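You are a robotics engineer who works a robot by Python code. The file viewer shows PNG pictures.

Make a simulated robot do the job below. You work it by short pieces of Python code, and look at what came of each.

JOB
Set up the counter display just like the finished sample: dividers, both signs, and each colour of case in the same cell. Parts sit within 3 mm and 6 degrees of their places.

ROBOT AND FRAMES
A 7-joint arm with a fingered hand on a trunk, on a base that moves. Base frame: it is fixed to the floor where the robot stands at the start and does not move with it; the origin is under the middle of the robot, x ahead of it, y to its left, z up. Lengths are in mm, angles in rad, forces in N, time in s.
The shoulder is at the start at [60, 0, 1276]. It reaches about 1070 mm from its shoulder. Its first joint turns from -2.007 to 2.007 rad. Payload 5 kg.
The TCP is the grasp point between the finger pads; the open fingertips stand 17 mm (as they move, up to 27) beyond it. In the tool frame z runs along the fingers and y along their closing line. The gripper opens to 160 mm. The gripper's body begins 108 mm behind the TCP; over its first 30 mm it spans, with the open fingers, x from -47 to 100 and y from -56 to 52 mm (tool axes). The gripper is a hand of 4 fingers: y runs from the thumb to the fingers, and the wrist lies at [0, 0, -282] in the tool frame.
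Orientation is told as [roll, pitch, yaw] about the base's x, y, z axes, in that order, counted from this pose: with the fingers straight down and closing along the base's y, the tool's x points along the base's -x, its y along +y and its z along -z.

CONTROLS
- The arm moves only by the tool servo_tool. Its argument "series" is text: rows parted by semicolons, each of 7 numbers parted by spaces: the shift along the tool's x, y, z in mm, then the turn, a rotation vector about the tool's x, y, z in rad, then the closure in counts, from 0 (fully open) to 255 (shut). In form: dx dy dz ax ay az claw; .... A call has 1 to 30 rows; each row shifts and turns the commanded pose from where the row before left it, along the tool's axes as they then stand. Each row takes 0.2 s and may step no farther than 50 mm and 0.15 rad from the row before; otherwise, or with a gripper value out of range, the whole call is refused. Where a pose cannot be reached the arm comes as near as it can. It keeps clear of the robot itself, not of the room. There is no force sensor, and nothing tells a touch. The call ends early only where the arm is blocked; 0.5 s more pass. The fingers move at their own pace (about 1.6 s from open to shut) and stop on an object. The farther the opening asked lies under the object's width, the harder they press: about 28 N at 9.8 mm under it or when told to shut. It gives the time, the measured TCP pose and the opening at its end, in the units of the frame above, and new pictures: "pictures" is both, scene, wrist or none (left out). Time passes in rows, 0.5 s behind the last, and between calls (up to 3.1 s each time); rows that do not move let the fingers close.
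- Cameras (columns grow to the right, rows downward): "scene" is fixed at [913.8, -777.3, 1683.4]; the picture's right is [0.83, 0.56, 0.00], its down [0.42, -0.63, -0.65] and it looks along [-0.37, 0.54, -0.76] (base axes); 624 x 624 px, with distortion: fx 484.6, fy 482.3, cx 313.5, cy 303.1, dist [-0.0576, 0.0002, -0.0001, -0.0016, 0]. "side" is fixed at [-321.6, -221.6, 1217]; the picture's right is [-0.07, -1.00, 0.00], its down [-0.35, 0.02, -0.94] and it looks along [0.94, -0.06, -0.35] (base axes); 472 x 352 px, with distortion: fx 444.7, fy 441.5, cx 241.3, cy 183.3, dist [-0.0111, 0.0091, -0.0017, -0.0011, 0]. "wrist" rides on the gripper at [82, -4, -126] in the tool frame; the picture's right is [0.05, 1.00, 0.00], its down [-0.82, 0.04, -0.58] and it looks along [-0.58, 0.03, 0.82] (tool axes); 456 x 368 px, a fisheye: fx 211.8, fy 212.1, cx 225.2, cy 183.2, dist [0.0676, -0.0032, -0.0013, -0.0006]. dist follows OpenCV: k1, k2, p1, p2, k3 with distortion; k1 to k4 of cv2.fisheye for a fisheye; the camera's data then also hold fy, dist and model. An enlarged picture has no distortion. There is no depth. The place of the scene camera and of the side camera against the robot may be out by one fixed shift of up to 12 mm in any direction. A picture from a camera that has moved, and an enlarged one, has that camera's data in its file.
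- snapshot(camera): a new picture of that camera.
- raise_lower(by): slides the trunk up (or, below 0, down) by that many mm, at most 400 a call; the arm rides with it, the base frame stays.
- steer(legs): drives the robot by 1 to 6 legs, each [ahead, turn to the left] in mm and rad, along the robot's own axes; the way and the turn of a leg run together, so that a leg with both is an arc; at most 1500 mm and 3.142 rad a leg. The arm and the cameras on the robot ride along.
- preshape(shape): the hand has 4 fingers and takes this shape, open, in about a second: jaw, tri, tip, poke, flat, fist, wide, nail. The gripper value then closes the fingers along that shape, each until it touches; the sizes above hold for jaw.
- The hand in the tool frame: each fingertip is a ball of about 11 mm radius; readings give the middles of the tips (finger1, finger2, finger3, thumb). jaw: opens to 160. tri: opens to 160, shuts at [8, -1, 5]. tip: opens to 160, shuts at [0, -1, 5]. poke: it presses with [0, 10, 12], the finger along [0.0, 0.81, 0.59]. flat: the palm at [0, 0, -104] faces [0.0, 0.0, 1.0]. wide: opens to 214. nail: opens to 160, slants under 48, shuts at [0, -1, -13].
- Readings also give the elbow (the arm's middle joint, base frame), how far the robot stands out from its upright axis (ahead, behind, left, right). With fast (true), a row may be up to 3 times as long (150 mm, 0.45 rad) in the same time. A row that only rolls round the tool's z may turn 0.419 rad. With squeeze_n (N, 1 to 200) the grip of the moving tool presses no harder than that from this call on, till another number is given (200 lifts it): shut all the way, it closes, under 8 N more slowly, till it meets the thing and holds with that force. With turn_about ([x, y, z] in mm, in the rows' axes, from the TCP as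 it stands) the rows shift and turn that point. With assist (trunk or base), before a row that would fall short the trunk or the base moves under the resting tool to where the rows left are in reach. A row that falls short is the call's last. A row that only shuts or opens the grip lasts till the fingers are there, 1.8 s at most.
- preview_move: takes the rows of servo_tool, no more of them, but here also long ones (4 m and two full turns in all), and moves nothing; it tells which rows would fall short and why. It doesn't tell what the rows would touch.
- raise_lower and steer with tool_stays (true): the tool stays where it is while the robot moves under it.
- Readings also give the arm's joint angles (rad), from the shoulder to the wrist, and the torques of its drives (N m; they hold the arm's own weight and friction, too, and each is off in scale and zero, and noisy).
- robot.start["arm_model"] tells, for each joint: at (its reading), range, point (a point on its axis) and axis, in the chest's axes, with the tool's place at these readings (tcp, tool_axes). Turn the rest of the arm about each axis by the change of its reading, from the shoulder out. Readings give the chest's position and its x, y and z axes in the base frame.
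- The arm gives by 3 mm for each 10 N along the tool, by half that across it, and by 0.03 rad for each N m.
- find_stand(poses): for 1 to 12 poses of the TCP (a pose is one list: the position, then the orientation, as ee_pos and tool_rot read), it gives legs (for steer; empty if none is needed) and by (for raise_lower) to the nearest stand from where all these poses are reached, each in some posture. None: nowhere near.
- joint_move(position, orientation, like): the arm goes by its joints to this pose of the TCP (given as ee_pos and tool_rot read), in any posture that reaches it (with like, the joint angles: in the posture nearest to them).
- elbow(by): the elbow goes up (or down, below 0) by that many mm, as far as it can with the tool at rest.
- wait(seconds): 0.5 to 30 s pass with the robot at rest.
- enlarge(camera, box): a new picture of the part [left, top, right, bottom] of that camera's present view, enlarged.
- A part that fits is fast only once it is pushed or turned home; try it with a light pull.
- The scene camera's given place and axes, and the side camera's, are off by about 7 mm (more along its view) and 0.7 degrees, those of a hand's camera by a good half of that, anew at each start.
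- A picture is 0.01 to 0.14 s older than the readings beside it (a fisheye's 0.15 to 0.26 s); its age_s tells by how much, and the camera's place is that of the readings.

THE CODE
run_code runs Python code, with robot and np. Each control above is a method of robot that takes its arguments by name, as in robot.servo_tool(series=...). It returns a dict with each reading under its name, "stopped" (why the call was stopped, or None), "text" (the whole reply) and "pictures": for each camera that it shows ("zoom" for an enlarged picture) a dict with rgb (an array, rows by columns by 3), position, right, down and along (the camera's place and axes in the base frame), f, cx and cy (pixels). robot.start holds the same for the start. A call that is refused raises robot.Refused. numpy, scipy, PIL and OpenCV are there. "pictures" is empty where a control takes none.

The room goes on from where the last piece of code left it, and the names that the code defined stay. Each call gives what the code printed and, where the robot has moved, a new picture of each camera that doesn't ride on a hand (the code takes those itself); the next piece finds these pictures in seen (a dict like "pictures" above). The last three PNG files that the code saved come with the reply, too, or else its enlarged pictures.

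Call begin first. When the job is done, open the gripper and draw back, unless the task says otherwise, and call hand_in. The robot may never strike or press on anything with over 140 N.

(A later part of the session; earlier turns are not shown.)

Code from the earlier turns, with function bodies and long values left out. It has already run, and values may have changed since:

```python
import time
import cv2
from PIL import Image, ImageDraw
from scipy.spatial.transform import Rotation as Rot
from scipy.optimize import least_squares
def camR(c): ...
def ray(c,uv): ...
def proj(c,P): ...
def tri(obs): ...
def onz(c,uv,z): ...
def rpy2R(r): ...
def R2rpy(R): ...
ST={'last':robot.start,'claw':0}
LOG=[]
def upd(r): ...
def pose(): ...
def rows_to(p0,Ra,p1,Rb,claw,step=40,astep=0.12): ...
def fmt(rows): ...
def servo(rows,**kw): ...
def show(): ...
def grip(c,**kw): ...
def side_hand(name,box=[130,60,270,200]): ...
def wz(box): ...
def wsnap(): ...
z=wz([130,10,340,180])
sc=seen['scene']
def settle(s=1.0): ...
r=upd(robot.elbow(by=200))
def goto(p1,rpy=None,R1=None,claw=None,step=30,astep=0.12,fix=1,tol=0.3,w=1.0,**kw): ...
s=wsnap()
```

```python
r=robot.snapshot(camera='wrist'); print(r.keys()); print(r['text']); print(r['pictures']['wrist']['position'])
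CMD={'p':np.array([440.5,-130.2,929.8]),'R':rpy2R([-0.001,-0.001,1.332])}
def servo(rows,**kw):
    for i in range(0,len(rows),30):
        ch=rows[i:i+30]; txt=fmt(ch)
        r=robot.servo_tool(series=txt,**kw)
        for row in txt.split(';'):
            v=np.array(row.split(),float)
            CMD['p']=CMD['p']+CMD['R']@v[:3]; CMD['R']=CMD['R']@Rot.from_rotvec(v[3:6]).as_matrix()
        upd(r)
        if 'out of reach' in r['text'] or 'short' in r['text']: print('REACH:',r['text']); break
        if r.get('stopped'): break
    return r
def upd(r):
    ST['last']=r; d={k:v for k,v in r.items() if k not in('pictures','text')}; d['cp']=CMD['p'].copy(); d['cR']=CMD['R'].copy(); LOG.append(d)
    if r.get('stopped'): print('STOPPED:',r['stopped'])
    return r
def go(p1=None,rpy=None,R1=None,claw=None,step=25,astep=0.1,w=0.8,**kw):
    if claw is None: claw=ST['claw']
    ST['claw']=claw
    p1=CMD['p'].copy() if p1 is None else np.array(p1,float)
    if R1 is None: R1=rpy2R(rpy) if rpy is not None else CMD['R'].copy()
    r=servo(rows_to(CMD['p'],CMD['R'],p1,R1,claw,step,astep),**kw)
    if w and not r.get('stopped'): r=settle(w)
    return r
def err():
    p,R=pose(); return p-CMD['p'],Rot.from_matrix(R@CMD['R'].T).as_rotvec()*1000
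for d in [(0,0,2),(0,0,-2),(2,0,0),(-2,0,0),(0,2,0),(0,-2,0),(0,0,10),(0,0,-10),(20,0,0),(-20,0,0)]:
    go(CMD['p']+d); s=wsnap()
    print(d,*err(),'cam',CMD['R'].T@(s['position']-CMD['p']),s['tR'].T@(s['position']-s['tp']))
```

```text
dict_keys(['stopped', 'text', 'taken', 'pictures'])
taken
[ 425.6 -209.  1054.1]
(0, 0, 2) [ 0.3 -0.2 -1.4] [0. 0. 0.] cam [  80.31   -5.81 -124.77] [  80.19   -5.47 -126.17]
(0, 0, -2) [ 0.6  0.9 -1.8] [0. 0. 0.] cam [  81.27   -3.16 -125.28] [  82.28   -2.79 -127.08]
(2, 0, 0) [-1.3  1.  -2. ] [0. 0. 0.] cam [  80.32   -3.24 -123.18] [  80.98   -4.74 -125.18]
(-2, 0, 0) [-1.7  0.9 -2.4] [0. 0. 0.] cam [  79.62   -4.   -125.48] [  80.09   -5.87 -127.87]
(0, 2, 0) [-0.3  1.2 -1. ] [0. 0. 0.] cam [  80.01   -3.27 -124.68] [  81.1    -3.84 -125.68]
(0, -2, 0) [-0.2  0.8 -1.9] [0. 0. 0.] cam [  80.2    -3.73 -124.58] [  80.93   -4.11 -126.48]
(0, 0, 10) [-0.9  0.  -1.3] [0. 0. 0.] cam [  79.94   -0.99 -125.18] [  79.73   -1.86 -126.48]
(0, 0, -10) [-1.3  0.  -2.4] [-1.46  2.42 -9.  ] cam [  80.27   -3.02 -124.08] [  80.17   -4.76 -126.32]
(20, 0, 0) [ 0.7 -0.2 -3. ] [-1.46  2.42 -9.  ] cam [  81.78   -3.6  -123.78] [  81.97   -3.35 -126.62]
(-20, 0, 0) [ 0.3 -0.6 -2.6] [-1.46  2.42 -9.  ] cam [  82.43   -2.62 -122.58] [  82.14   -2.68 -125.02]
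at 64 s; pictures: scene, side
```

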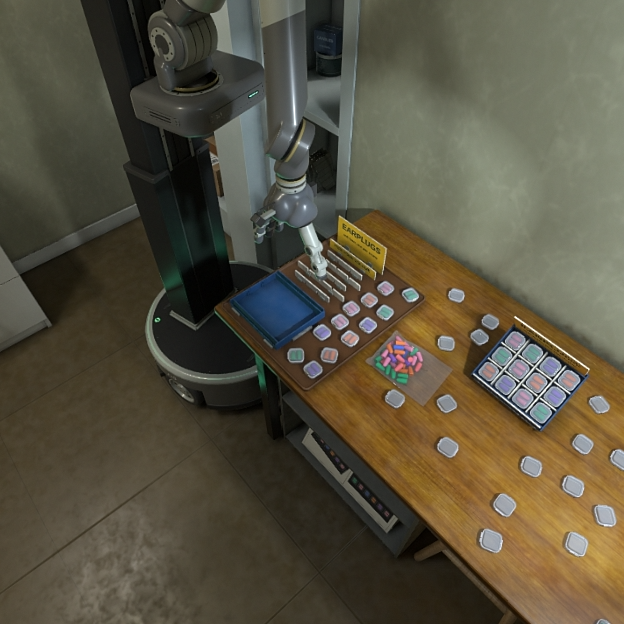

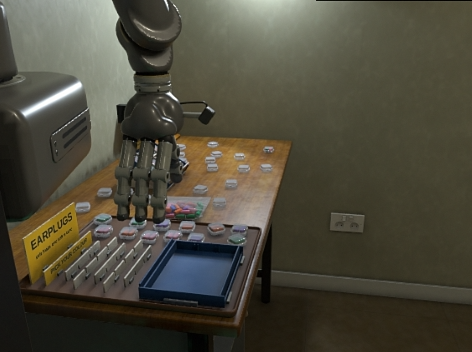

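```python
WF={k:v for k,v in s.items() if k!='rgb'}
def n2fish(x,y):
    r=np.hypot(x,y); th=np.arctan(r); k=WF['dist']; td=th*(1+k[0]*th**2+k[1]*th**4+k[2]*th**6+k[3]*th**8); s=td/np.maximum(r,1e-9)
    return WF['f']*x*s+WF['cx'],WF['fy']*y*s+WF['cy']
t0=time.time()
for box in ([180,100,280,200],[180,20,280,120],[100,20,200,120],[200,150,240,190]):
    z=wz(box); print(box,z['f'],z['cx'],z['cy'],z['rgb'].shape,(0-z['cx'])/z['f'],(456-z['cx'])/z['f'],(0-z['cy'])/z['f'],(456-z['cy'])/z['f'],z['position'],z['along'].tolist())
    cs=np.array([[box[0],box[1]],[box[2],box[1]],[box[0],box[3]],[box[2],box[3]],[(box[0]+box[2])/2,(box[1]+box[3])/2]],float)
    K=np.array([[WF['f'],0,WF['cx']],[0,WF['fy'],WF['cy']],[0,0,1]])
    print(cv2.fisheye.undistortPoints(cs.reshape(-1,1,2),K,np.array(WF['dist'])).reshape(-1,2).round(3).tolist())
print(time.time()-t0)
```

```text
[180, 100, 280, 200] 911.3 205.2 381.0 (456, 456, 3) -0.225172830023044 0.2752112366948316 -0.4180840557445408 0.0823000109733348 [ 423.4 -211.  1052.3] [0.1105, 0.5667, -0.8165]
[[-0.225, -0.414], [0.275, -0.417], [-0.216, 0.08], [0.264, 0.081], [0.023, -0.158]]
[180, 20, 280, 120] 719.1 207.3 675.5 (456, 456, 3) -0.2882770129328327 0.3458489778890279 -0.9393686552635239 -0.3052426644416632 [ 423.4 -211.  1052.3] [0.1105, 0.5667, -0.8165]
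[[-0.259, -0.932], [0.316, -0.939], [-0.221, -0.309], [0.27, -0.311], [0.025, -0.578]]
[100, 20, 200, 120] 619.4 513.8 645.8 (456, 456, 3) -0.8295124313852115 -0.09331611236680652 -1.0426218921536972 -0.3064255731352922 [ 423.4 -211.  1052.3] [0.1105, 0.5667, -0.8165]
[[-0.801, -1.043], [-0.143, -0.922], [-0.671, -0.338], [-0.122, -0.306], [-0.4, -0.601]]
[200, 150, 240, 190] 1701.1 270.5 334.7 (456, 456, 3) -0.15901475515842692 0.10904708717888426 -0.19675504085591677 0.0713068014813944 [ 423.4 -211.  1052.3] [0.1105, 0.5667, -0.8165]
[[-0.12, -0.158], [0.07, -0.158], [-0.119, 0.032], [0.07, 0.032], [-0.025, -0.062]]
3.5431535243988037
at 64 s; pictures: 106_zoom.png, 107_zoom.png, 108_zoom.png
```

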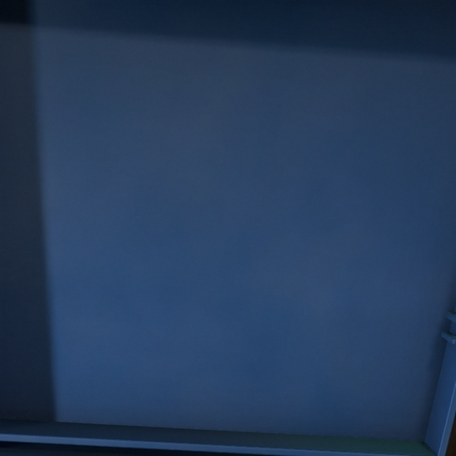

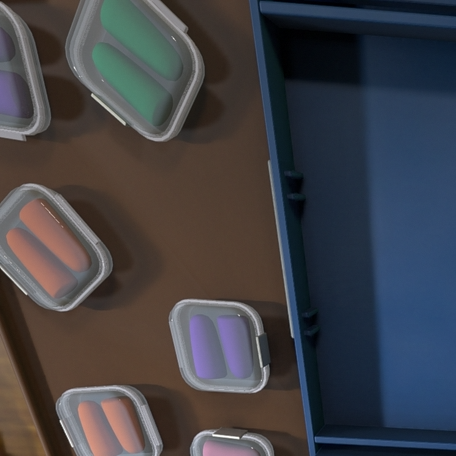

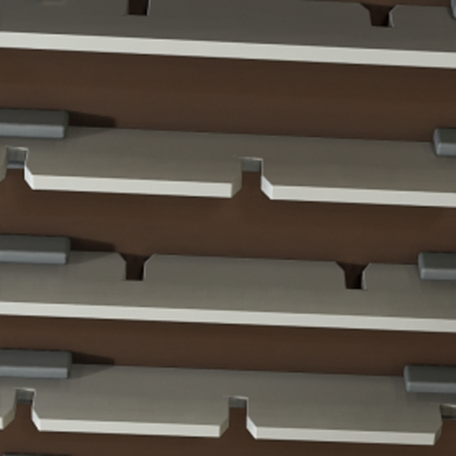

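```python
import pickle
def mosaic(tiles,f,xr,yr):
    W=int((xr[1]-xr[0])*f);H=int((yr[1]-yr[0])*f);cx=-xr[0]*f;cy=-yr[0]*f
    acc=np.zeros((H,W,3),np.float32);ws=np.zeros((H,W),np.float32)
    for t in tiles:
        s=f/t['f'];M=np.array([[s,0,cx-s*t['cx']],[0,s,cy-s*t['cy']]])
        h,w=t['rgb'].shape[:2]
        wy=np.minimum(np.arange(h)+0.01,h-1-np.arange(h)+0.01);wx=np.minimum(np.arange(w)+0.01,w-1-np.arange(w)+0.01)
        wt=(np.minimum(np.minimum.outer(wy,wx),25)*(t['f']/f)**4).astype(np.float32)
        im=cv2.warpAffine(t['rgb'].astype(np.float32),M,(W,H),flags=cv2.INTER_CUBIC,borderMode=cv2.BORDER_REPLICATE);wt=cv2.warpAffine(wt,M,(W,H))
        acc+=im*wt[...,None];ws+=wt
    c={k:tiles[0][k] for k in('position','right','down','along')}
    c.update(rgb=np.clip(acc/np.maximum(ws,1e-6)[...,None],0,255).astype(np.uint8),f=f,cx=cx,cy=cy,cp=CMD['p'].copy(),cR=CMD['R'].copy(),tp=pose()[0],tR=pose()[1])
    return c
def wide():
    tiles=[wz([x,y,x+96,y+96]) for y in(8,102,196) for x in(83,177,271)]
    return mosaic(tiles,800,(-0.8,0.8),(-1.0,0.55))
def save(c,name='a.png',scale=1):
    im=Image.fromarray(c['rgb'] if isinstance(c,dict) else c)
    if scale!=1: im=im.resize((int(im.width*scale),int(im.height*scale)),Image.LANCZOS)
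    im.save(name)
V=[]
for p,rpy in [([440,-130,900],[0,0,1.33]),([530,-150,900],[0,0,1.33]),([500,-30,930],[0,0,1.33]),([500,-130,930],[0,0,2.1]),([470,-150,900],[0,0,2.9])]:
    go(p,rpy,w=1.2); show(); print(err(),ST['last']['elbow']); V.append(wide())
save(V[0],'a.png'); save(V[-1],'b.png')
```

```text
t 66.4 pos [441.2, -130.1, 898.1] rot [0.001, 0.001, 1.323] open 159.9 q [0.079, 0.693, -0.271, 2.232, 0.555, 0.335, 2.398]
(array([ 1.2, -0.1, -1.9]), array([-0.73,  1.21, -7.  ])) [334.1, -33.8, 1550.2]
t 68.8 pos [531.6, -150.9, 900.4] rot [0.005, -0.002, 1.324] open 159.9 q [-0.007, 0.817, -0.377, 1.943, 0.449, 0.579, 2.445]
(array([ 1.6, -0.9,  0.4]), array([ 3.15,  4.37, -5.99])) [369.1, -12.5, 1510.9]
t 71.6 pos [501.1, -30.5, 927.6] rot [0.005, -0.002, 1.324] open 159.9 q [-0.274, 0.684, -0.389, 2.128, 0.464, 0.513, 2.674]
(array([ 1.1, -0.5, -2.4]), array([ 3.15,  4.37, -5.99])) [327.0, 60.7, 1549.4]
t 74.7 pos [500.0, -130.8, 928.7] rot [0.007, -0.001, 2.091] open 159.9 q [0.093, 0.674, -0.22, 2.073, 0.192, 0.499, 1.937]
(array([ 0. , -0.8, -1.3]), array([-2.64,  6.56, -9.  ])) [328.0, -31.7, 1554.0]
t 78.2 pos [469.9, -149.4, 899.0] rot [0.003, -0.008, 2.893] open 159.9 q [0.346, 0.705, -0.003, 2.129, -0.093, 0.363, 1.381]
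(array([-0.1,  0.6, -1. ]), array([-0.97,  8.49, -7.  ])) [322.7, -96.2, 1543.9]
at 78 s; pictures: scene, side, a.png, b.png
```

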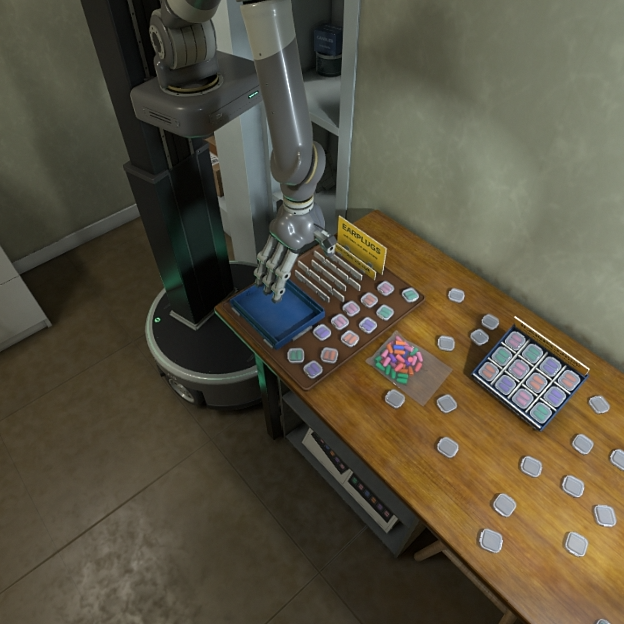

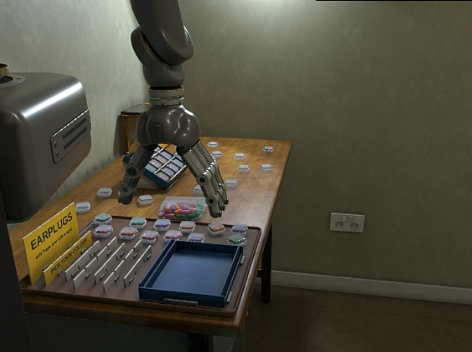

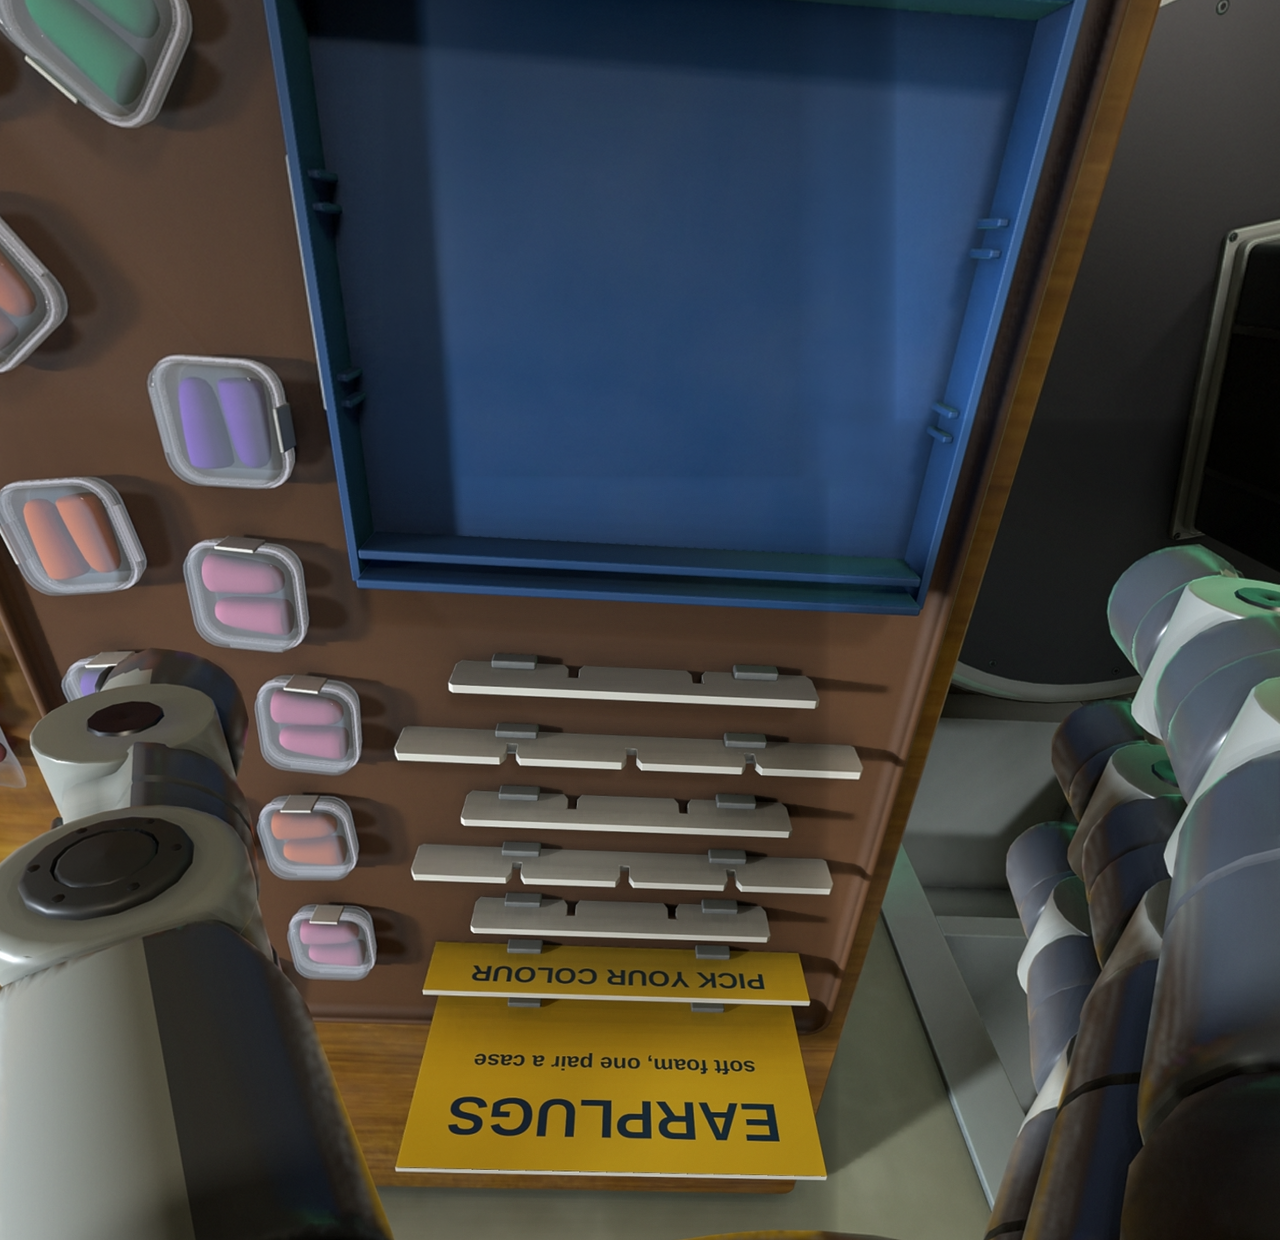

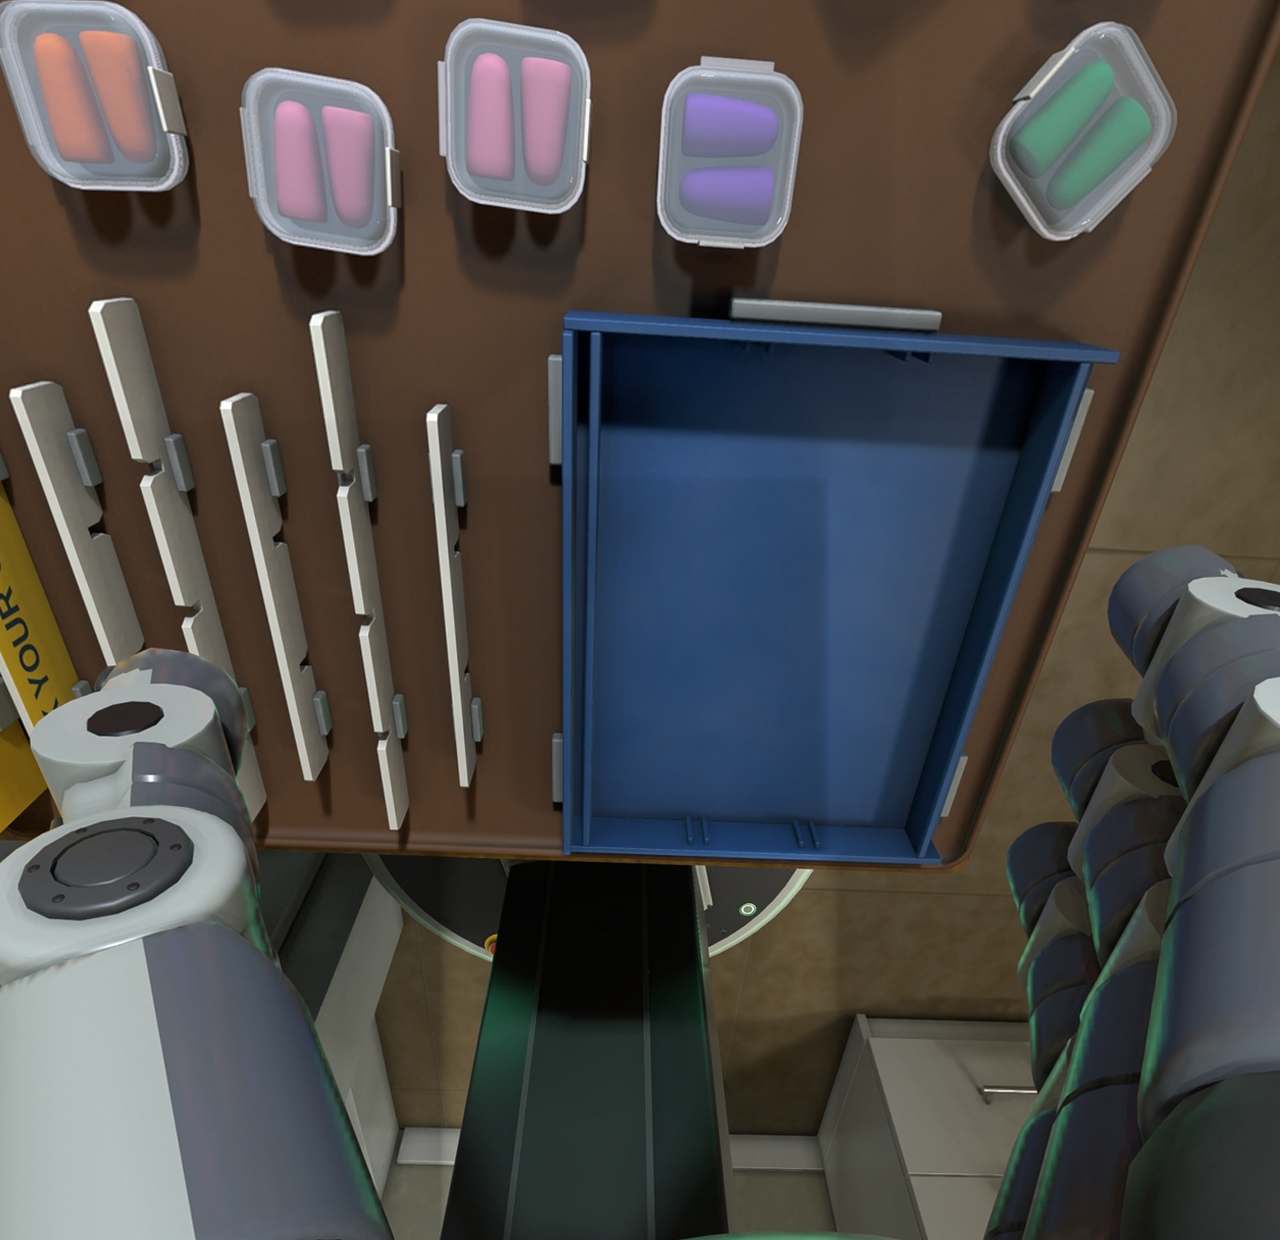

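```python
for p,rpy in [([520,-60,930],[0,0,2.9]),([500,-150,920],[0,0,3.7]),([440,-190,900],[0,0,4.47]),([520,-90,900],[0,0,4.47]),([470,-150,920],[0,0,5.3]),([450,-150,900],[0,0,6.04]),([520,-60,930],[0,0,6.04]),([430,-150,900],[0,0.35,6.04]),([430,-150,900],[0.3,0,6.04])]:
    go(p,rpy,w=1.2); show(); print(err(),ST['last']['elbow']); V.append(wide())
save(V[7],'a.png'); save(V[10],'b.png')
pickle.dump(V,open('V.pkl','wb'))
```

```text
t 80.8 pos [520.8, -59.2, 926.1] rot [0.003, -0.008, 2.893] open 159.9 q [0.098, 0.672, -0.037, 2.054, -0.072, 0.489, 1.522]
(array([ 0.8,  0.8, -3.9]), array([-0.97,  8.49, -7.  ])) [331.6, -27.6, 1553.2]
t 84.0 pos [498.7, -149.3, 921.1] rot [-0.003, -0.005, -2.588] open 159.9 q [0.469, 0.693, 0.164, 2.056, -0.387, 0.485, 0.796]
(array([-1.3,  0.7,  1.1]), array([-0.09,  5.83, -4.83])) [309.3, -119.7, 1546.7]
t 87.3 pos [438.2, -189.6, 899.8] rot [-0.007, -0.002, -1.821] open 159.9 q [0.703, 0.714, 0.267, 2.164, -0.658, 0.387, 0.188]
(array([-1.8,  0.4, -0.2]), array([-0.23,  7.28, -7.83])) [283.5, -174.8, 1542.8]
t 90.2 pos [520.0, -89.1, 898.6] rot [-0.007, -0.002, -1.821] open 159.9 q [0.449, 0.768, 0.295, 2.03, -0.642, 0.489, 0.372]
(array([ 0. ,  0.9, -1.4]), array([-0.23,  7.28, -7.83])) [333.0, -116.8, 1524.8]
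t 93.5 pos [469.5, -150.9, 919.2] rot [0.0, 0.003, -0.993] open 159.9 q [0.761, 0.719, 0.459, 2.14, -0.871, 0.517, -0.424]
(array([-0.5, -0.9, -0.8]), array([ 2.5 ,  1.65, -9.8 ])) [277.3, -179.0, 1542.1]
t 96.6 pos [451.3, -149.7, 899.0] rot [0.001, 0.005, -0.251] open 159.9 q [0.843, 0.773, 0.527, 2.185, -1.105, 0.511, -0.969]
(array([ 1.3,  0.3, -1. ]), array([ 2.19,  4.6 , -7.81])) [273.5, -207.6, 1525.5]
t 99.3 pos [523.0, -59.1, 927.0] rot [0.0, 0.005, -0.252] open 159.9 q [0.665, 0.794, 0.632, 2.051, -1.04, 0.681, -0.911]
(array([ 3. ,  0.9, -3. ]), array([ 1.22,  4.85, -8.8 ])) [310.9, -165.8, 1524.5]
t 102.1 pos [431.6, -150.4, 900.4] rot [0.004, 0.352, -0.255] open 159.9 q [0.853, 0.932, 0.593, 1.93, -0.953, 1.04, -1.414]
(array([ 1.6, -0.4,  0.4]), array([  4.14,   1.03, -13.18])) [295.1, -235.2, 1478.3]
t 104.8 pos [431.5, -150.4, 899.8] rot [0.292, 0.004, -0.251] open 159.9 q [1.25, 0.916, 0.747, 2.175, -0.883, 0.534, -1.438]
(array([ 1.5, -0.4, -0.2]), array([-6.76,  5.84, -7.8 ])) [188.8, -301.7, 1487.1]
at 105 s; pictures: scene, side, a.png, b.png
```

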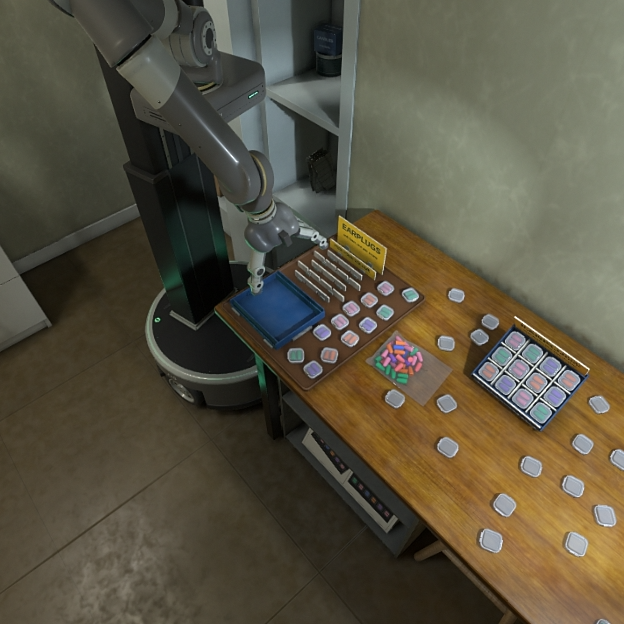

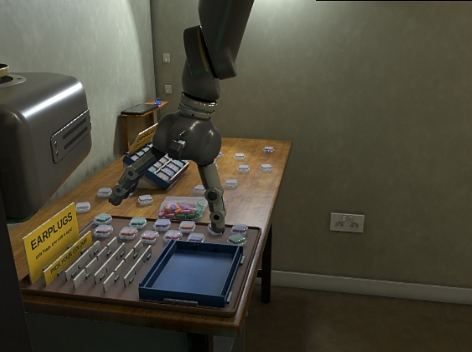

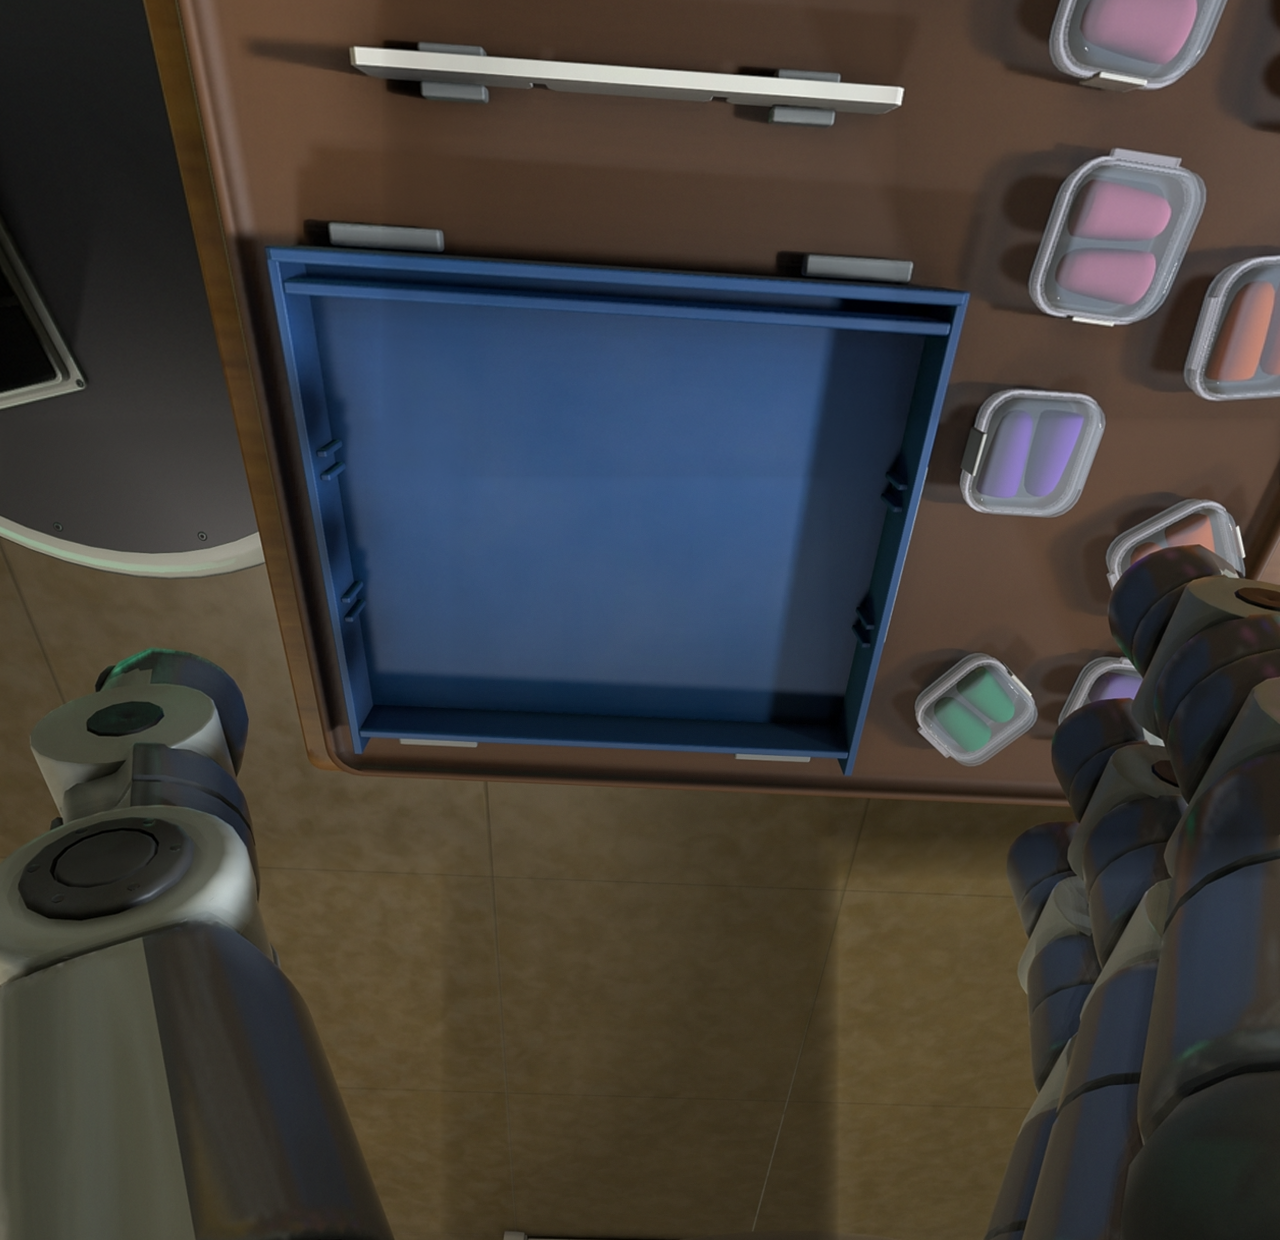

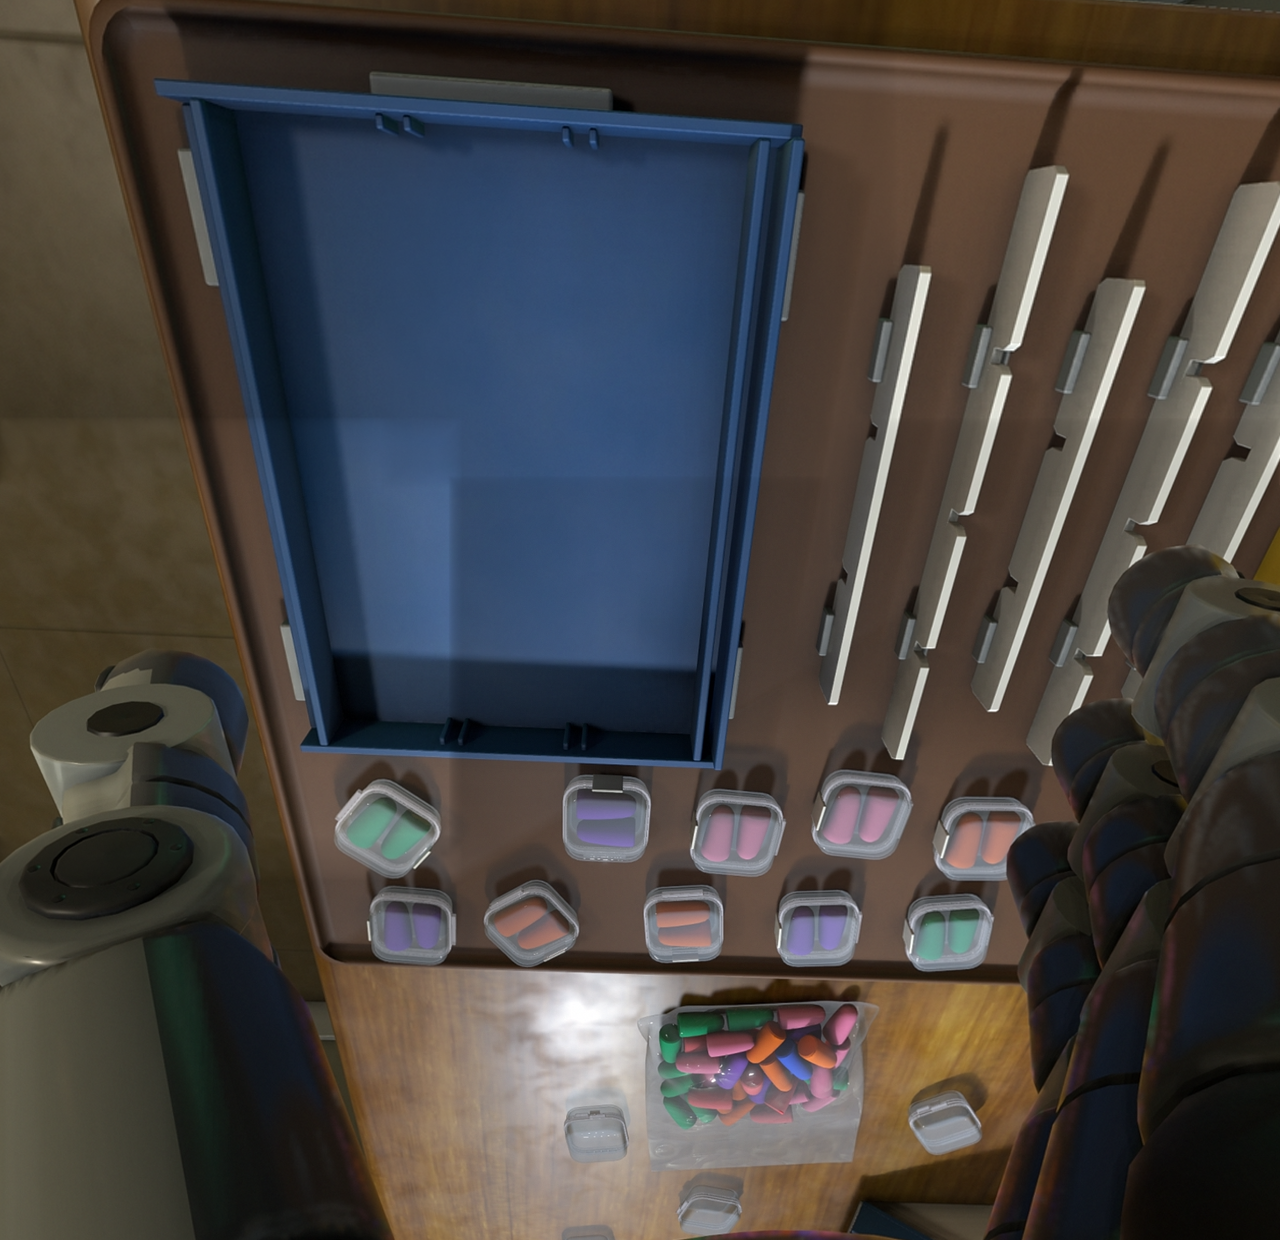

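```python
def fitW(L):
    rv=np.mean([Rot.from_matrix(rpy2R(l['tool_rot'])@l['cR'].T).as_rotvec() for l in L],0); Wr=Rot.from_rotvec(rv).as_matrix()
    d=np.array([np.array(l['ee_pos'])-Wr@l['cp'] for l in L]); return Wr,d.mean(0),rv,d.std(0)
L=[dict(tool_rot=R2rpy(v['tR']),cR=v['cR'],ee_pos=v['tp'],cp=v['cp']) for v in V]
Wr,Wt,rv,sd=fitW(L); print(rv*1000,Wt,sd)
for v in V: v['cp']=Wr@v['cp']+Wt; v['cR']=Wr@v['cR']
CMD['p']=Wr@CMD['p']+Wt; CMD['R']=Wr@CMD['R']; LOG0=LOG; LOG=[]
for v in V: print(v['tp']-v['cp'], v['cR'].T@(v['position']-v['cp']), Rot.from_matrix((camR(v)@v['cR'])).as_rotvec().round(4).tolist())
Xp0=np.mean([v['cR'].T@(v['position']-v['cp']) for v in V],0); XR0=Rot.from_matrix([camR(v)@v['cR'] for v in V]).mean().as_matrix()
print(Xp0,XR0)
OBS={0:dict(RL=(918,613),RR=(358,586),s1L=(816,704),s1R=(449,689),l1L=(860,775),l1R=(396,756),s2L=(789,834),s2R=(461,821),l2L=(831,891),l2R=(413,878),s3L=(768,940),s3R=(471,931)),
4:dict(RR=(567,314),FR=(1118,353),RL=(565,853),FL=(941,863),s1R=(434,408),s1L=(463,785),l1R=(317,317),l1L=(394,826),s2R=(228,402),s2L=(309,778),l2R=(98,305),s3R=(17,390)),
7:dict(RL=(268,248),RR=(968,294),FL=(355,752),FR=(851,775),s1L=(355,55),s1R=(900,96)),
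10:dict(FL=(156,81),RL=(801,126),FR=(303,747),RR=(721,768),s1L=(925,268),s1R=(833,703),l1L=(1062,174),l1R=(899,758),s2L=(1139,285),s2R=(993,709))}
def wcam(v,Xp,XR,dp=np.zeros(3),dr=np.zeros(3)):
    R=Rot.from_rotvec(dr).as_matrix()@v['cR']; A=XR@R.T
    return dict(position=v['cp']+dp+R@Xp,right=A[0],down=A[1],along=A[2],f=v['f'],cx=v['cx'],cy=v['cy'],rgb=v['rgb'])
names=[n for n in sorted({n for o in OBS.values() for n in o}) if sum(n in o for o in OBS.values())>1]
P0=np.array([tri([(wcam(V[i],Xp0,XR0),o[n]) for i,o in OBS.items() if n in o])[0] for n in names])
def res(x):
    Xp=Xp0+x[:3];XR=Rot.from_rotvec(x[3:6]/1000).as_matrix()@XR0;P=x[30:].reshape(-1,3);out=[x[:3]/4,x[3:6]/7]
    for k,(i,o) in enumerate(OBS.items()):
        d=x[6+6*k:12+6*k];c=wcam(V[i],Xp,XR,d[:3],d[3:]/1000);out+=[d[:3]/0.5,d[3:]/1.5]
        for j,n in enumerate(names):
            if n in o: out.append((proj(c,P[j])-o[n])/1.5)
    return np.concatenate(out)
sol=least_squares(res,np.r_[np.zeros(30),P0.ravel()]); print(sol.cost,sol.x[:6]); print(sol.x[6:30].reshape(4,6))
PT=dict(zip(names,sol.x[30:].reshape(-1,3)))
for n in names: print(n,PT[n])
Xp=Xp0+sol.x[:3];XR=Rot.from_rotvec(sol.x[3:6]/1000).as_matrix()@XR0
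```

```text
[ 0.27  5.13 -7.85] [-3.08  4.07  1.42] [1.13 0.77 1.29]
[ 0.7  -0.46 -1.02] [  80.2    -3.61 -123.72] [0.4902, 0.4673, -1.4655]
[ 1.26 -0.55  1.75] [  81.83   -4.89 -127.79] [0.4921, 0.4672, -1.4667]
[-0.34 -0.38 -1.23] [  81.69   -3.53 -124.6 ] [0.4936, 0.4651, -1.4647]
[-0.65 -0.68 -0.11] [  80.1    -3.24 -126.13] [0.4938, 0.4627, -1.4703]
[-0.44  0.47  0.04] [  80.35   -4.69 -125.45] [0.4924, 0.4673, -1.4664]
[-0.4   1.08 -2.62] [  82.13   -5.56 -124.1 ] [0.4923, 0.4667, -1.4659]
[-1.74  0.82  2.3 ] [  82.75   -7.11 -127.83] [0.4921, 0.4672, -1.4645]
[-1.83  0.04  0.7 ] [  82.85   -5.26 -126.56] [0.4915, 0.4674, -1.465]
[-0.81  1.17 -0.12] [  83.2    -6.46 -126.64] [0.49, 0.4659, -1.4667]
[-0.94 -1.02  0.24] [  82.27   -3.13 -125.68] [0.4919, 0.4637, -1.4699]
[ 0.96  0.02 -0.07] [  82.02   -2.19 -126.32] [0.4917, 0.4665, -1.4656]
[ 1.8   1.18 -1.72] [  81.33   -1.44 -125.07] [0.4934, 0.4674, -1.4662]
[ 1.26 -0.84  1.23] [  81.87   -2.86 -128.27] [0.4975, 0.4649, -1.4709]
[ 1.16 -0.84  0.63] [  81.99   -1.05 -125.08] [0.4874, 0.4692, -1.4681]
[  81.76   -3.93 -125.95] [[ 0.05  1.   -0.  ]
 [-0.81  0.04 -0.58]
 [-0.58  0.03  0.82]]
22.971873585236334 [-1.23 -5.23  0.1  -8.54 -4.5  -4.88]
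[[ 0.23 -0.74 -0.06 -0.72 -0.15 -0.68]
 [-0.13  0.33 -0.11 -0.22 -0.05  0.68]
 [-0.33 -0.39 -0.   -0.04  0.59  0.63]
 [ 0.23  0.8   0.17  0.98 -0.4  -0.63]]
FL [ 314.66 -244.33  765.29]
FR [ 497.56 -291.04  765.54]
RL [354.9  -91.63 767.95]
RR [ 537.47 -138.71  766.47]
l1L [377.21 -25.09 762.01]
l1R [550.81 -70.08 761.44]
l2R [565.29 -12.87 763.86]
s1L [391.13 -59.53 761.33]
s1R [521.81 -93.39 760.22]
s2L [406.85  -1.94 762.59]
s2R [535.92 -35.49 762.02]
s3R [550.95  22.03 763.99]
at 105 s; pictures: none, as the robot has not moved
```

```python
def patches(i,PT,c,sz=24,z=4):
    out=[]
    im=Image.fromarray(V[i]['rgb'])
    for n,P in PT.items():
        u,v=proj(c,P)
        if not(0<u<im.width and 0<v<im.height): 
            out.append(np.zeros((2*sz*z//2,2*sz*z//2,3),np.uint8)); continue
        u0,v0=int(round(u)),int(round(v))
        cr=im.crop((u0-sz,v0-sz,u0+sz,v0+sz)).resize((sz*z,sz*z),Image.BICUBIC); d=ImageDraw.Draw(cr); m=sz*z//2
        d.line([m-4,m,m+4,m],fill='red'); d.line([m,m-4,m,m+4],fill='red'); d.text((0,0),'%d %s %d,%d'%(i,n,u0,v0),fill='yellow')
        out.append(np.array(cr))
    return np.hstack(out)
save(np.vstack([patches(i,PT,wcam(V[i],Xp,XR)) for i in range(14)]),'a.png')
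```

```text
at 105 s; pictures: a.png
```

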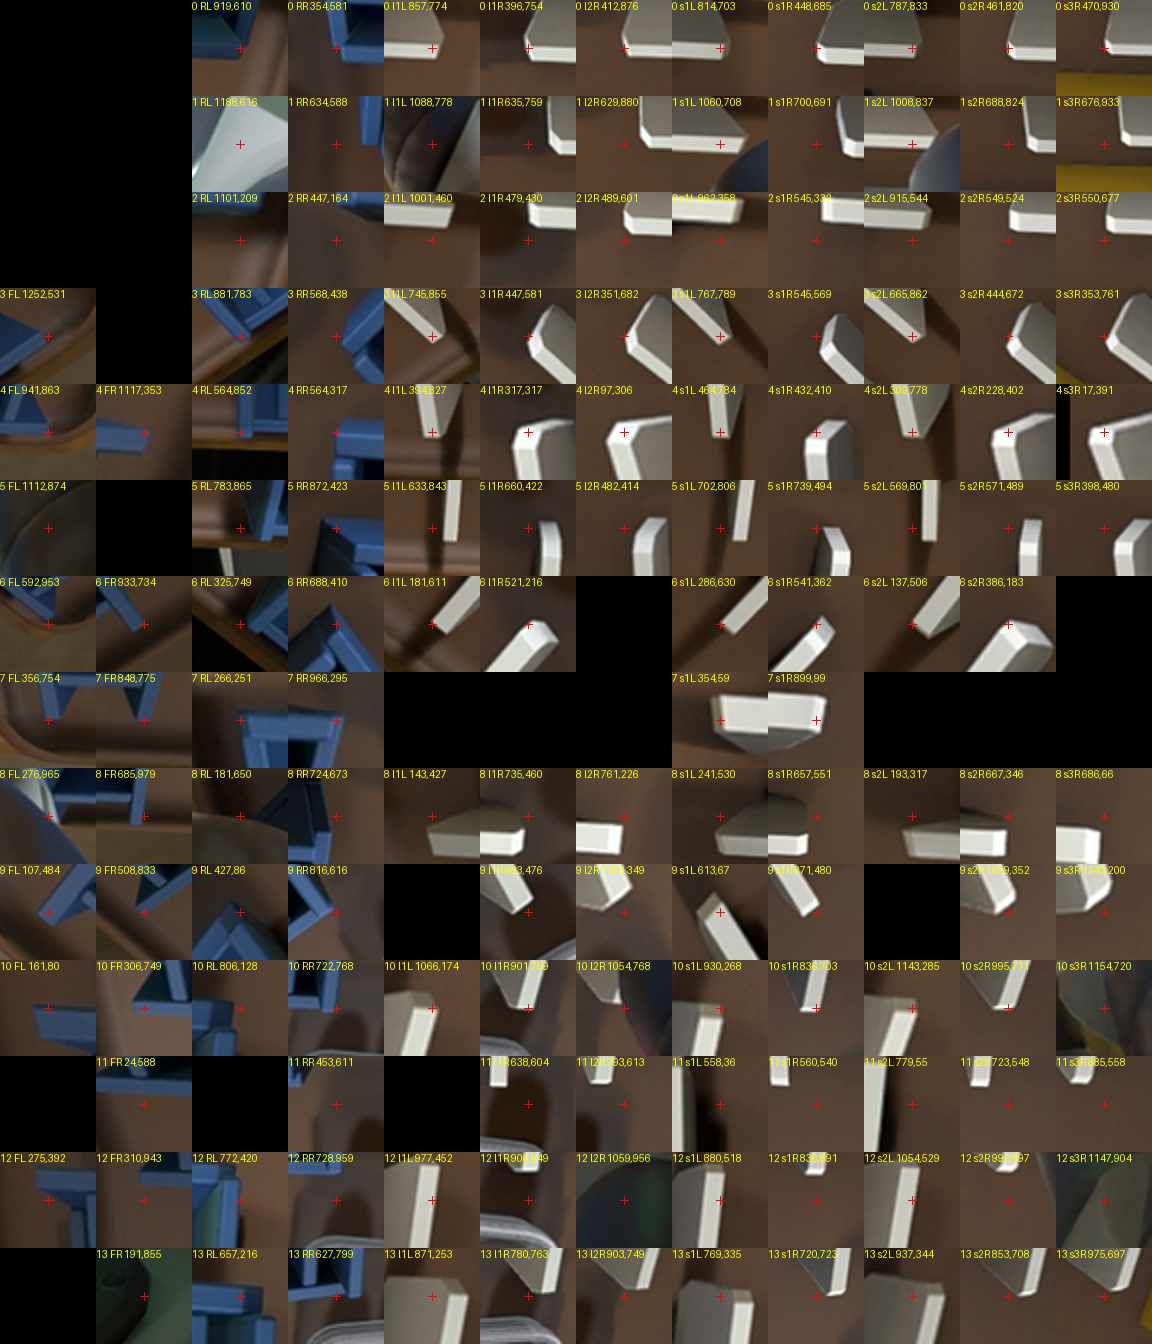

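```python
OFF={1:dict(RR=(13.5,1),l1R=(15,1.5),s1R=(16.5,3),s2R=(14,1),l2R=(12,-1.5)),
2:dict(l1L=(9,-12),l1R=(2.5,-12),s1L=(10,-15),s1R=(5,-15),s2L=(8,-11),s2R=(3,-9)),
5:dict(l1L=(9,6),l1R=(11.5,1),s1L=(10,6),s2L=(8.5,6),s2R=(11,0),RR=(-1,-4)),
8:dict(l1L=(-1,12),l1R=(-3.5,12),s1L=(0,13.5),s1R=(-5.5,13.5),s2R=(-2.5,13),FR=(-2,4),FL=(3.5,3.5)),
11:dict(l1R=(-15,-9.5),s1R=(-18,-10.5),s2R=(-14,-9.5),RR=(-15.5,-9)),
12:dict(FL=(-6,-14.5),FR=(-3,-8.5),RL=(0,-11),RR=(2,-14),l1L=(-.5,-18.5),s1L=(-2,-14),s1R=(-.5,-13.5)),
13:dict(RL=(11,-4),RR=(13,0),l1L=(13.5,0),l1R=(9,-2),s1L=(11.5,2),s1R=(9.5,-1))}
for i,o in OFF.items():
    c=wcam(V[i],Xp,XR); OBS[i]={n:tuple(np.round(proj(c,PT[n]))+d) for n,d in o.items()}
nv=len(OBS)
def res(x):
    Xp=Xp0+x[:3];XR=Rot.from_rotvec(x[3:6]/1000).as_matrix()@XR0;P=x[6+6*nv:].reshape(-1,3);out=[x[:3]/4,x[3:6]/7]
    for k,(i,o) in enumerate(OBS.items()):
        d=x[6+6*k:12+6*k];c=wcam(V[i],Xp,XR,d[:3],d[3:]/1000);out+=[d[:3]/0.5,d[3:]/1.5]
        for j,n in enumerate(names):
            if n in o: out.append((proj(c,P[j])-o[n])/1.5)
    return np.concatenate(out)
sol=least_squares(res,np.r_[np.zeros(6+6*nv),P0.ravel()],loss='soft_l1'); print(sol.cost,sol.x[:6]); print(sol.x[6:6+6*nv].reshape(-1,6))
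PT=dict(zip(names,sol.x[6+6*nv:].reshape(-1,3)))
for n in names: print(n,PT[n])
Xp=Xp0+sol.x[:3];XR=Rot.from_rotvec(sol.x[3:6]/1000).as_matrix()@XR0
O=np.mean([PT[k] for k in('FL','FR','RL','RR')],0); d=PT['FR']+PT['RR']-PT['FL']-PT['RL']; psi=np.arctan2(d[1],d[0]); print(O,psi)
Rm=Rot.from_euler('z',psi).as_matrix()
for n in names: print(n,Rm.T@(PT[n]-O))
```

```text
73.75771401669034 [-3.47 -5.58 -8.64 -7.63 -6.79 -3.91]
[[ 0.   -1.56 -0.06 -0.42  0.14 -0.3 ]
 [-0.93 -0.22  0.13 -0.12  0.34  2.01]
 [-0.18  0.08  0.02  0.43  0.33  1.46]
 [ 0.01  0.51  0.39  0.49  0.04 -0.03]
 [ 1.86 -1.09 -0.2  -0.55 -0.62 -0.42]
 [-0.07 -0.66 -0.62 -0.5  -0.04 -0.21]
 [-1.02  0.16 -0.27 -0.08 -0.21 -0.36]
 [-0.85  0.66  0.16  0.09  1.19  0.05]
 [ 1.34  1.57 -0.01  0.74 -0.7   0.22]
 [ 0.31  0.18  0.41  0.65 -0.52 -1.26]
 [ 0.44 -0.1  -0.04 -0.04 -0.2  -0.69]]
FL [ 318.67 -242.71  781.41]
FR [ 496.35 -287.26  782.28]
RL [357.15 -94.06 783.66]
RR [ 534.97 -138.89  782.48]
l1L [378.7  -29.72 779.8 ]
l1R [547.31 -72.82 778.66]
l2R [561.28 -16.85 779.95]
s1L [392.54 -63.47 779.68]
s1R [518.53 -95.64 778.8 ]
s2L [407.42  -7.35 780.5 ]
s2R [532.89 -39.21 779.13]
s3R [547.16  16.64 780.82]
[ 426.78 -190.73  782.46] -0.2463110330082512
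FL [-92.17 -76.77  -1.05]
FR [ 91.   -76.65  -0.18]
RL [-91.11  76.77   1.21]
RR [92.28 76.65  0.02]
l1L [-85.89 144.42  -2.65]
l1R [ 88.14 143.74  -3.8 ]
l2R [ 88.04 201.43  -2.51]
s1L [-64.24 115.07  -2.78]
s1R [ 65.79 114.59  -3.65]
s2L [-63.49 173.13  -1.95]
s2R [ 65.96 172.82  -3.32]
s3R [ 66.18 230.46  -1.64]
at 105 s; pictures: none, as the robot has not moved
```

```python
from scipy.ndimage import map_coordinates, gaussian_filter
def projp(c,P):
    q=(np.asarray(P)-c['position'])@np.array([c['right'],c['down'],c['along']]).T
    return np.stack([c['f']*q[...,0]/q[...,2]+c['cx'],c['f']*q[...,1]/q[...,2]+c['cy']],-1)
def rect_edges(u0,u1,v0,v1,z,along,trim=3,ends=True,segs=None):
    # returns list of (A,B,inward)
    E=[]
    if along=='u':
        for a,b in (segs or [(u0+trim,u1-trim)]):
            E+=[((a,v0,z),(b,v0,z),(0,1,0)),((a,v1,z),(b,v1,z),(0,-1,0))]
        if ends: E+=[((u0,v0+.8,z),(u0,v1-.8,z),(1,0,0)),((u1,v0+.8,z),(u1,v1-.8,z),(-1,0,0))]
    else:
        for a,b in (segs or [(v0+trim,v1-trim)]):
            E+=[((u0,a,z),(u0,b,z),(1,0,0)),((u1,a,z),(u1,b,z),(-1,0,0))]
        if ends: E+=[((u0+.8,v0,z),(u1-.8,v0,z),(0,1,0)),((u0+.8,v1,z),(u1-.8,v1,z),(0,-1,0))]
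    return E
M=dict(W=91.6,t=3.,D=76.7,vro=75.2,zro=0.,vri=66.5,zri=-1.,vfi=-66.5,zfi=-1.,td=3.,zd=-3.,
 s1v=114.8,l1v=144.1,s2v=173.,l2v=201.5,s3v=230.3,s1a=0.,l1a=0.,s2a=0.,l2a=0.,s3a=0.,uc=1.,ssv=259.,ssz=9.,ssa=0.,ts=2.5,bsv=288.,bsz=72.,bsa=0.)
def rotE(E,a,c):
    R=Rot.from_euler('z',a/1000).as_matrix();c=np.array(c)
    return [(R@(np.array(A)-c)+c,R@(np.array(B)-c)+c,n) for A,B,n in E]
def tray_edges(m):
    W,t,D=m['W'],m['t'],m['D'];E=[]
    E+=rect_edges(-W,-W+t,-D,D,0,'v',ends=False,segs=[(-60,60)])+rect_edges(W-t,W,-D,D,0,'v',ends=False,segs=[(-60,60)])
    for k in('ro','ri','fi'):
        E+=rect_edges(-W+t,W-t,m['v'+k]-t/2,m['v'+k]+t/2,m['z'+k],'u',ends=False)
    return E
def all_edges(m):
    E=tray_edges(m)
    for k in('s1','l1','s2','l2','s3'):
        v=m[k+'v'];segs=[(-60,60)] if k[0]=='s' else [(-82,-50),(-36,-7),(8,38),(52,82)]
        E+=rotE(rect_edges(0,0,v-m['td']/2,v+m['td']/2,m['zd'],'u',ends=False,segs=segs),m[k+'a'],(0,v,0))
    for k in('ss','bs'):
        v=m[k+'v']; E+=rotE(rect_edges(-82,82,v-m['ts']/2,v+m['ts']/2,m[k+'z'],'u',ends=False),m[k+'a'],(0,v,0))
    return E
def samples(E,ns):
    P=[];T=[];N=[]
    for (A,B,n),k in zip(E,ns):
        A=np.array(A,float);B=np.array(B,float);s=(np.arange(k)+.5)/k
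        P.append(A+np.outer(s,B-A));T.append(np.tile((B-A)/np.linalg.norm(B-A),(k,1)));N.append(np.tile(n,(k,1)))
    return np.vstack(P),np.vstack(T),np.vstack(N).astype(float)
def nsamp(E,ds=6): return [max(1,int(np.linalg.norm(np.array(B)-np.array(A))/ds)) for A,B,n in E]
def find_edges(c,g,P,T,N,rng=5,mask=None,thr=2.5,pol=1):
    uv=projp(c,P);t=projp(c,P+T*.5)-uv;t/=np.linalg.norm(t,axis=1)[:,None];n=np.c_[-t[:,1],t[:,0]]
    n*=np.sign(np.sum(n*(projp(c,P+N*.5)-uv),1))[:,None]
    s=np.arange(-rng-1,rng+1.01,.25);a=np.arange(-3,3.1,1)
    X=uv[:,None,None,:]+s[None,:,None,None]*n[:,None,None,:]+a[None,None,:,None]*t[:,None,None,:]
    I=map_coordinates(g,[X[...,1],X[...,0]],order=1,mode='nearest').mean(2)
    G=(I[:,4:]-I[:,:-4]);G=np.abs(G) if pol==0 else G*pol
    ss=s[2:-2];G=gaussian_filter(G,(0,1.5));j=G.argmax(1);ok=(j>0)&(j<len(ss)-1)&(G.max(1)>thr)
    jj=np.clip(j,1,len(ss)-2);r=np.arange(len(j));den=G[r,jj-1]-2*G[r,jj]+G[r,jj+1]
    off=ss[jj]+.25*np.clip(.5*(G[r,jj-1]-G[r,jj+1])/np.where(den<-1e-9,den,-1e-9),-1,1)
    H,Wd=g.shape;ok&=(uv[:,0]>8)&(uv[:,0]<Wd-8)&(uv[:,1]>8)&(uv[:,1]<H-8)&((P-c['position'])@c['along']>30)
    if mask is not None: ok&=~mask(uv[:,0],uv[:,1])
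    return ok,uv+off[:,None]*n,n,off
openmask=lambda x,y:((x<275)&(y>640))|((x<400)&(y>940))|((x>1100)&(y>535))|((x>990)&(y>690))
def m2w(P): return np.asarray(P,float)@Rm.T+O
def w2m(P): return (np.asarray(P,float)-O)@Rm
DV=np.zeros((14,6))
for k,i in enumerate(OBS): DV[i]=sol.x[6+6*k:12+6*k]
def draw(c,E,name=None,tf=None,col=(255,0,0),im=None):
    im=c['rgb'].copy() if im is None else im
    for e in E:
        P=np.array([e[0],e[1]],float);P=m2w(P) if tf is None else tf(P)
        if np.min((P-c['position'])@c['along'])<20: continue
        a,b=projp(c,P)
        cv2.line(im,tuple(np.round(a*16).astype(int).tolist()),tuple(np.round(b*16).astype(int).tolist()),col,1,cv2.LINE_AA,4)
    if name: save(im,name)
    return im
for i,nm in((8,'a.png'),(11,'b.png')): draw(wcam(V[i],Xp,XR,DV[i,:3],DV[i,3:]/1000),all_edges(M),nm)
```

```text
at 105 s; pictures: a.png, b.png
```

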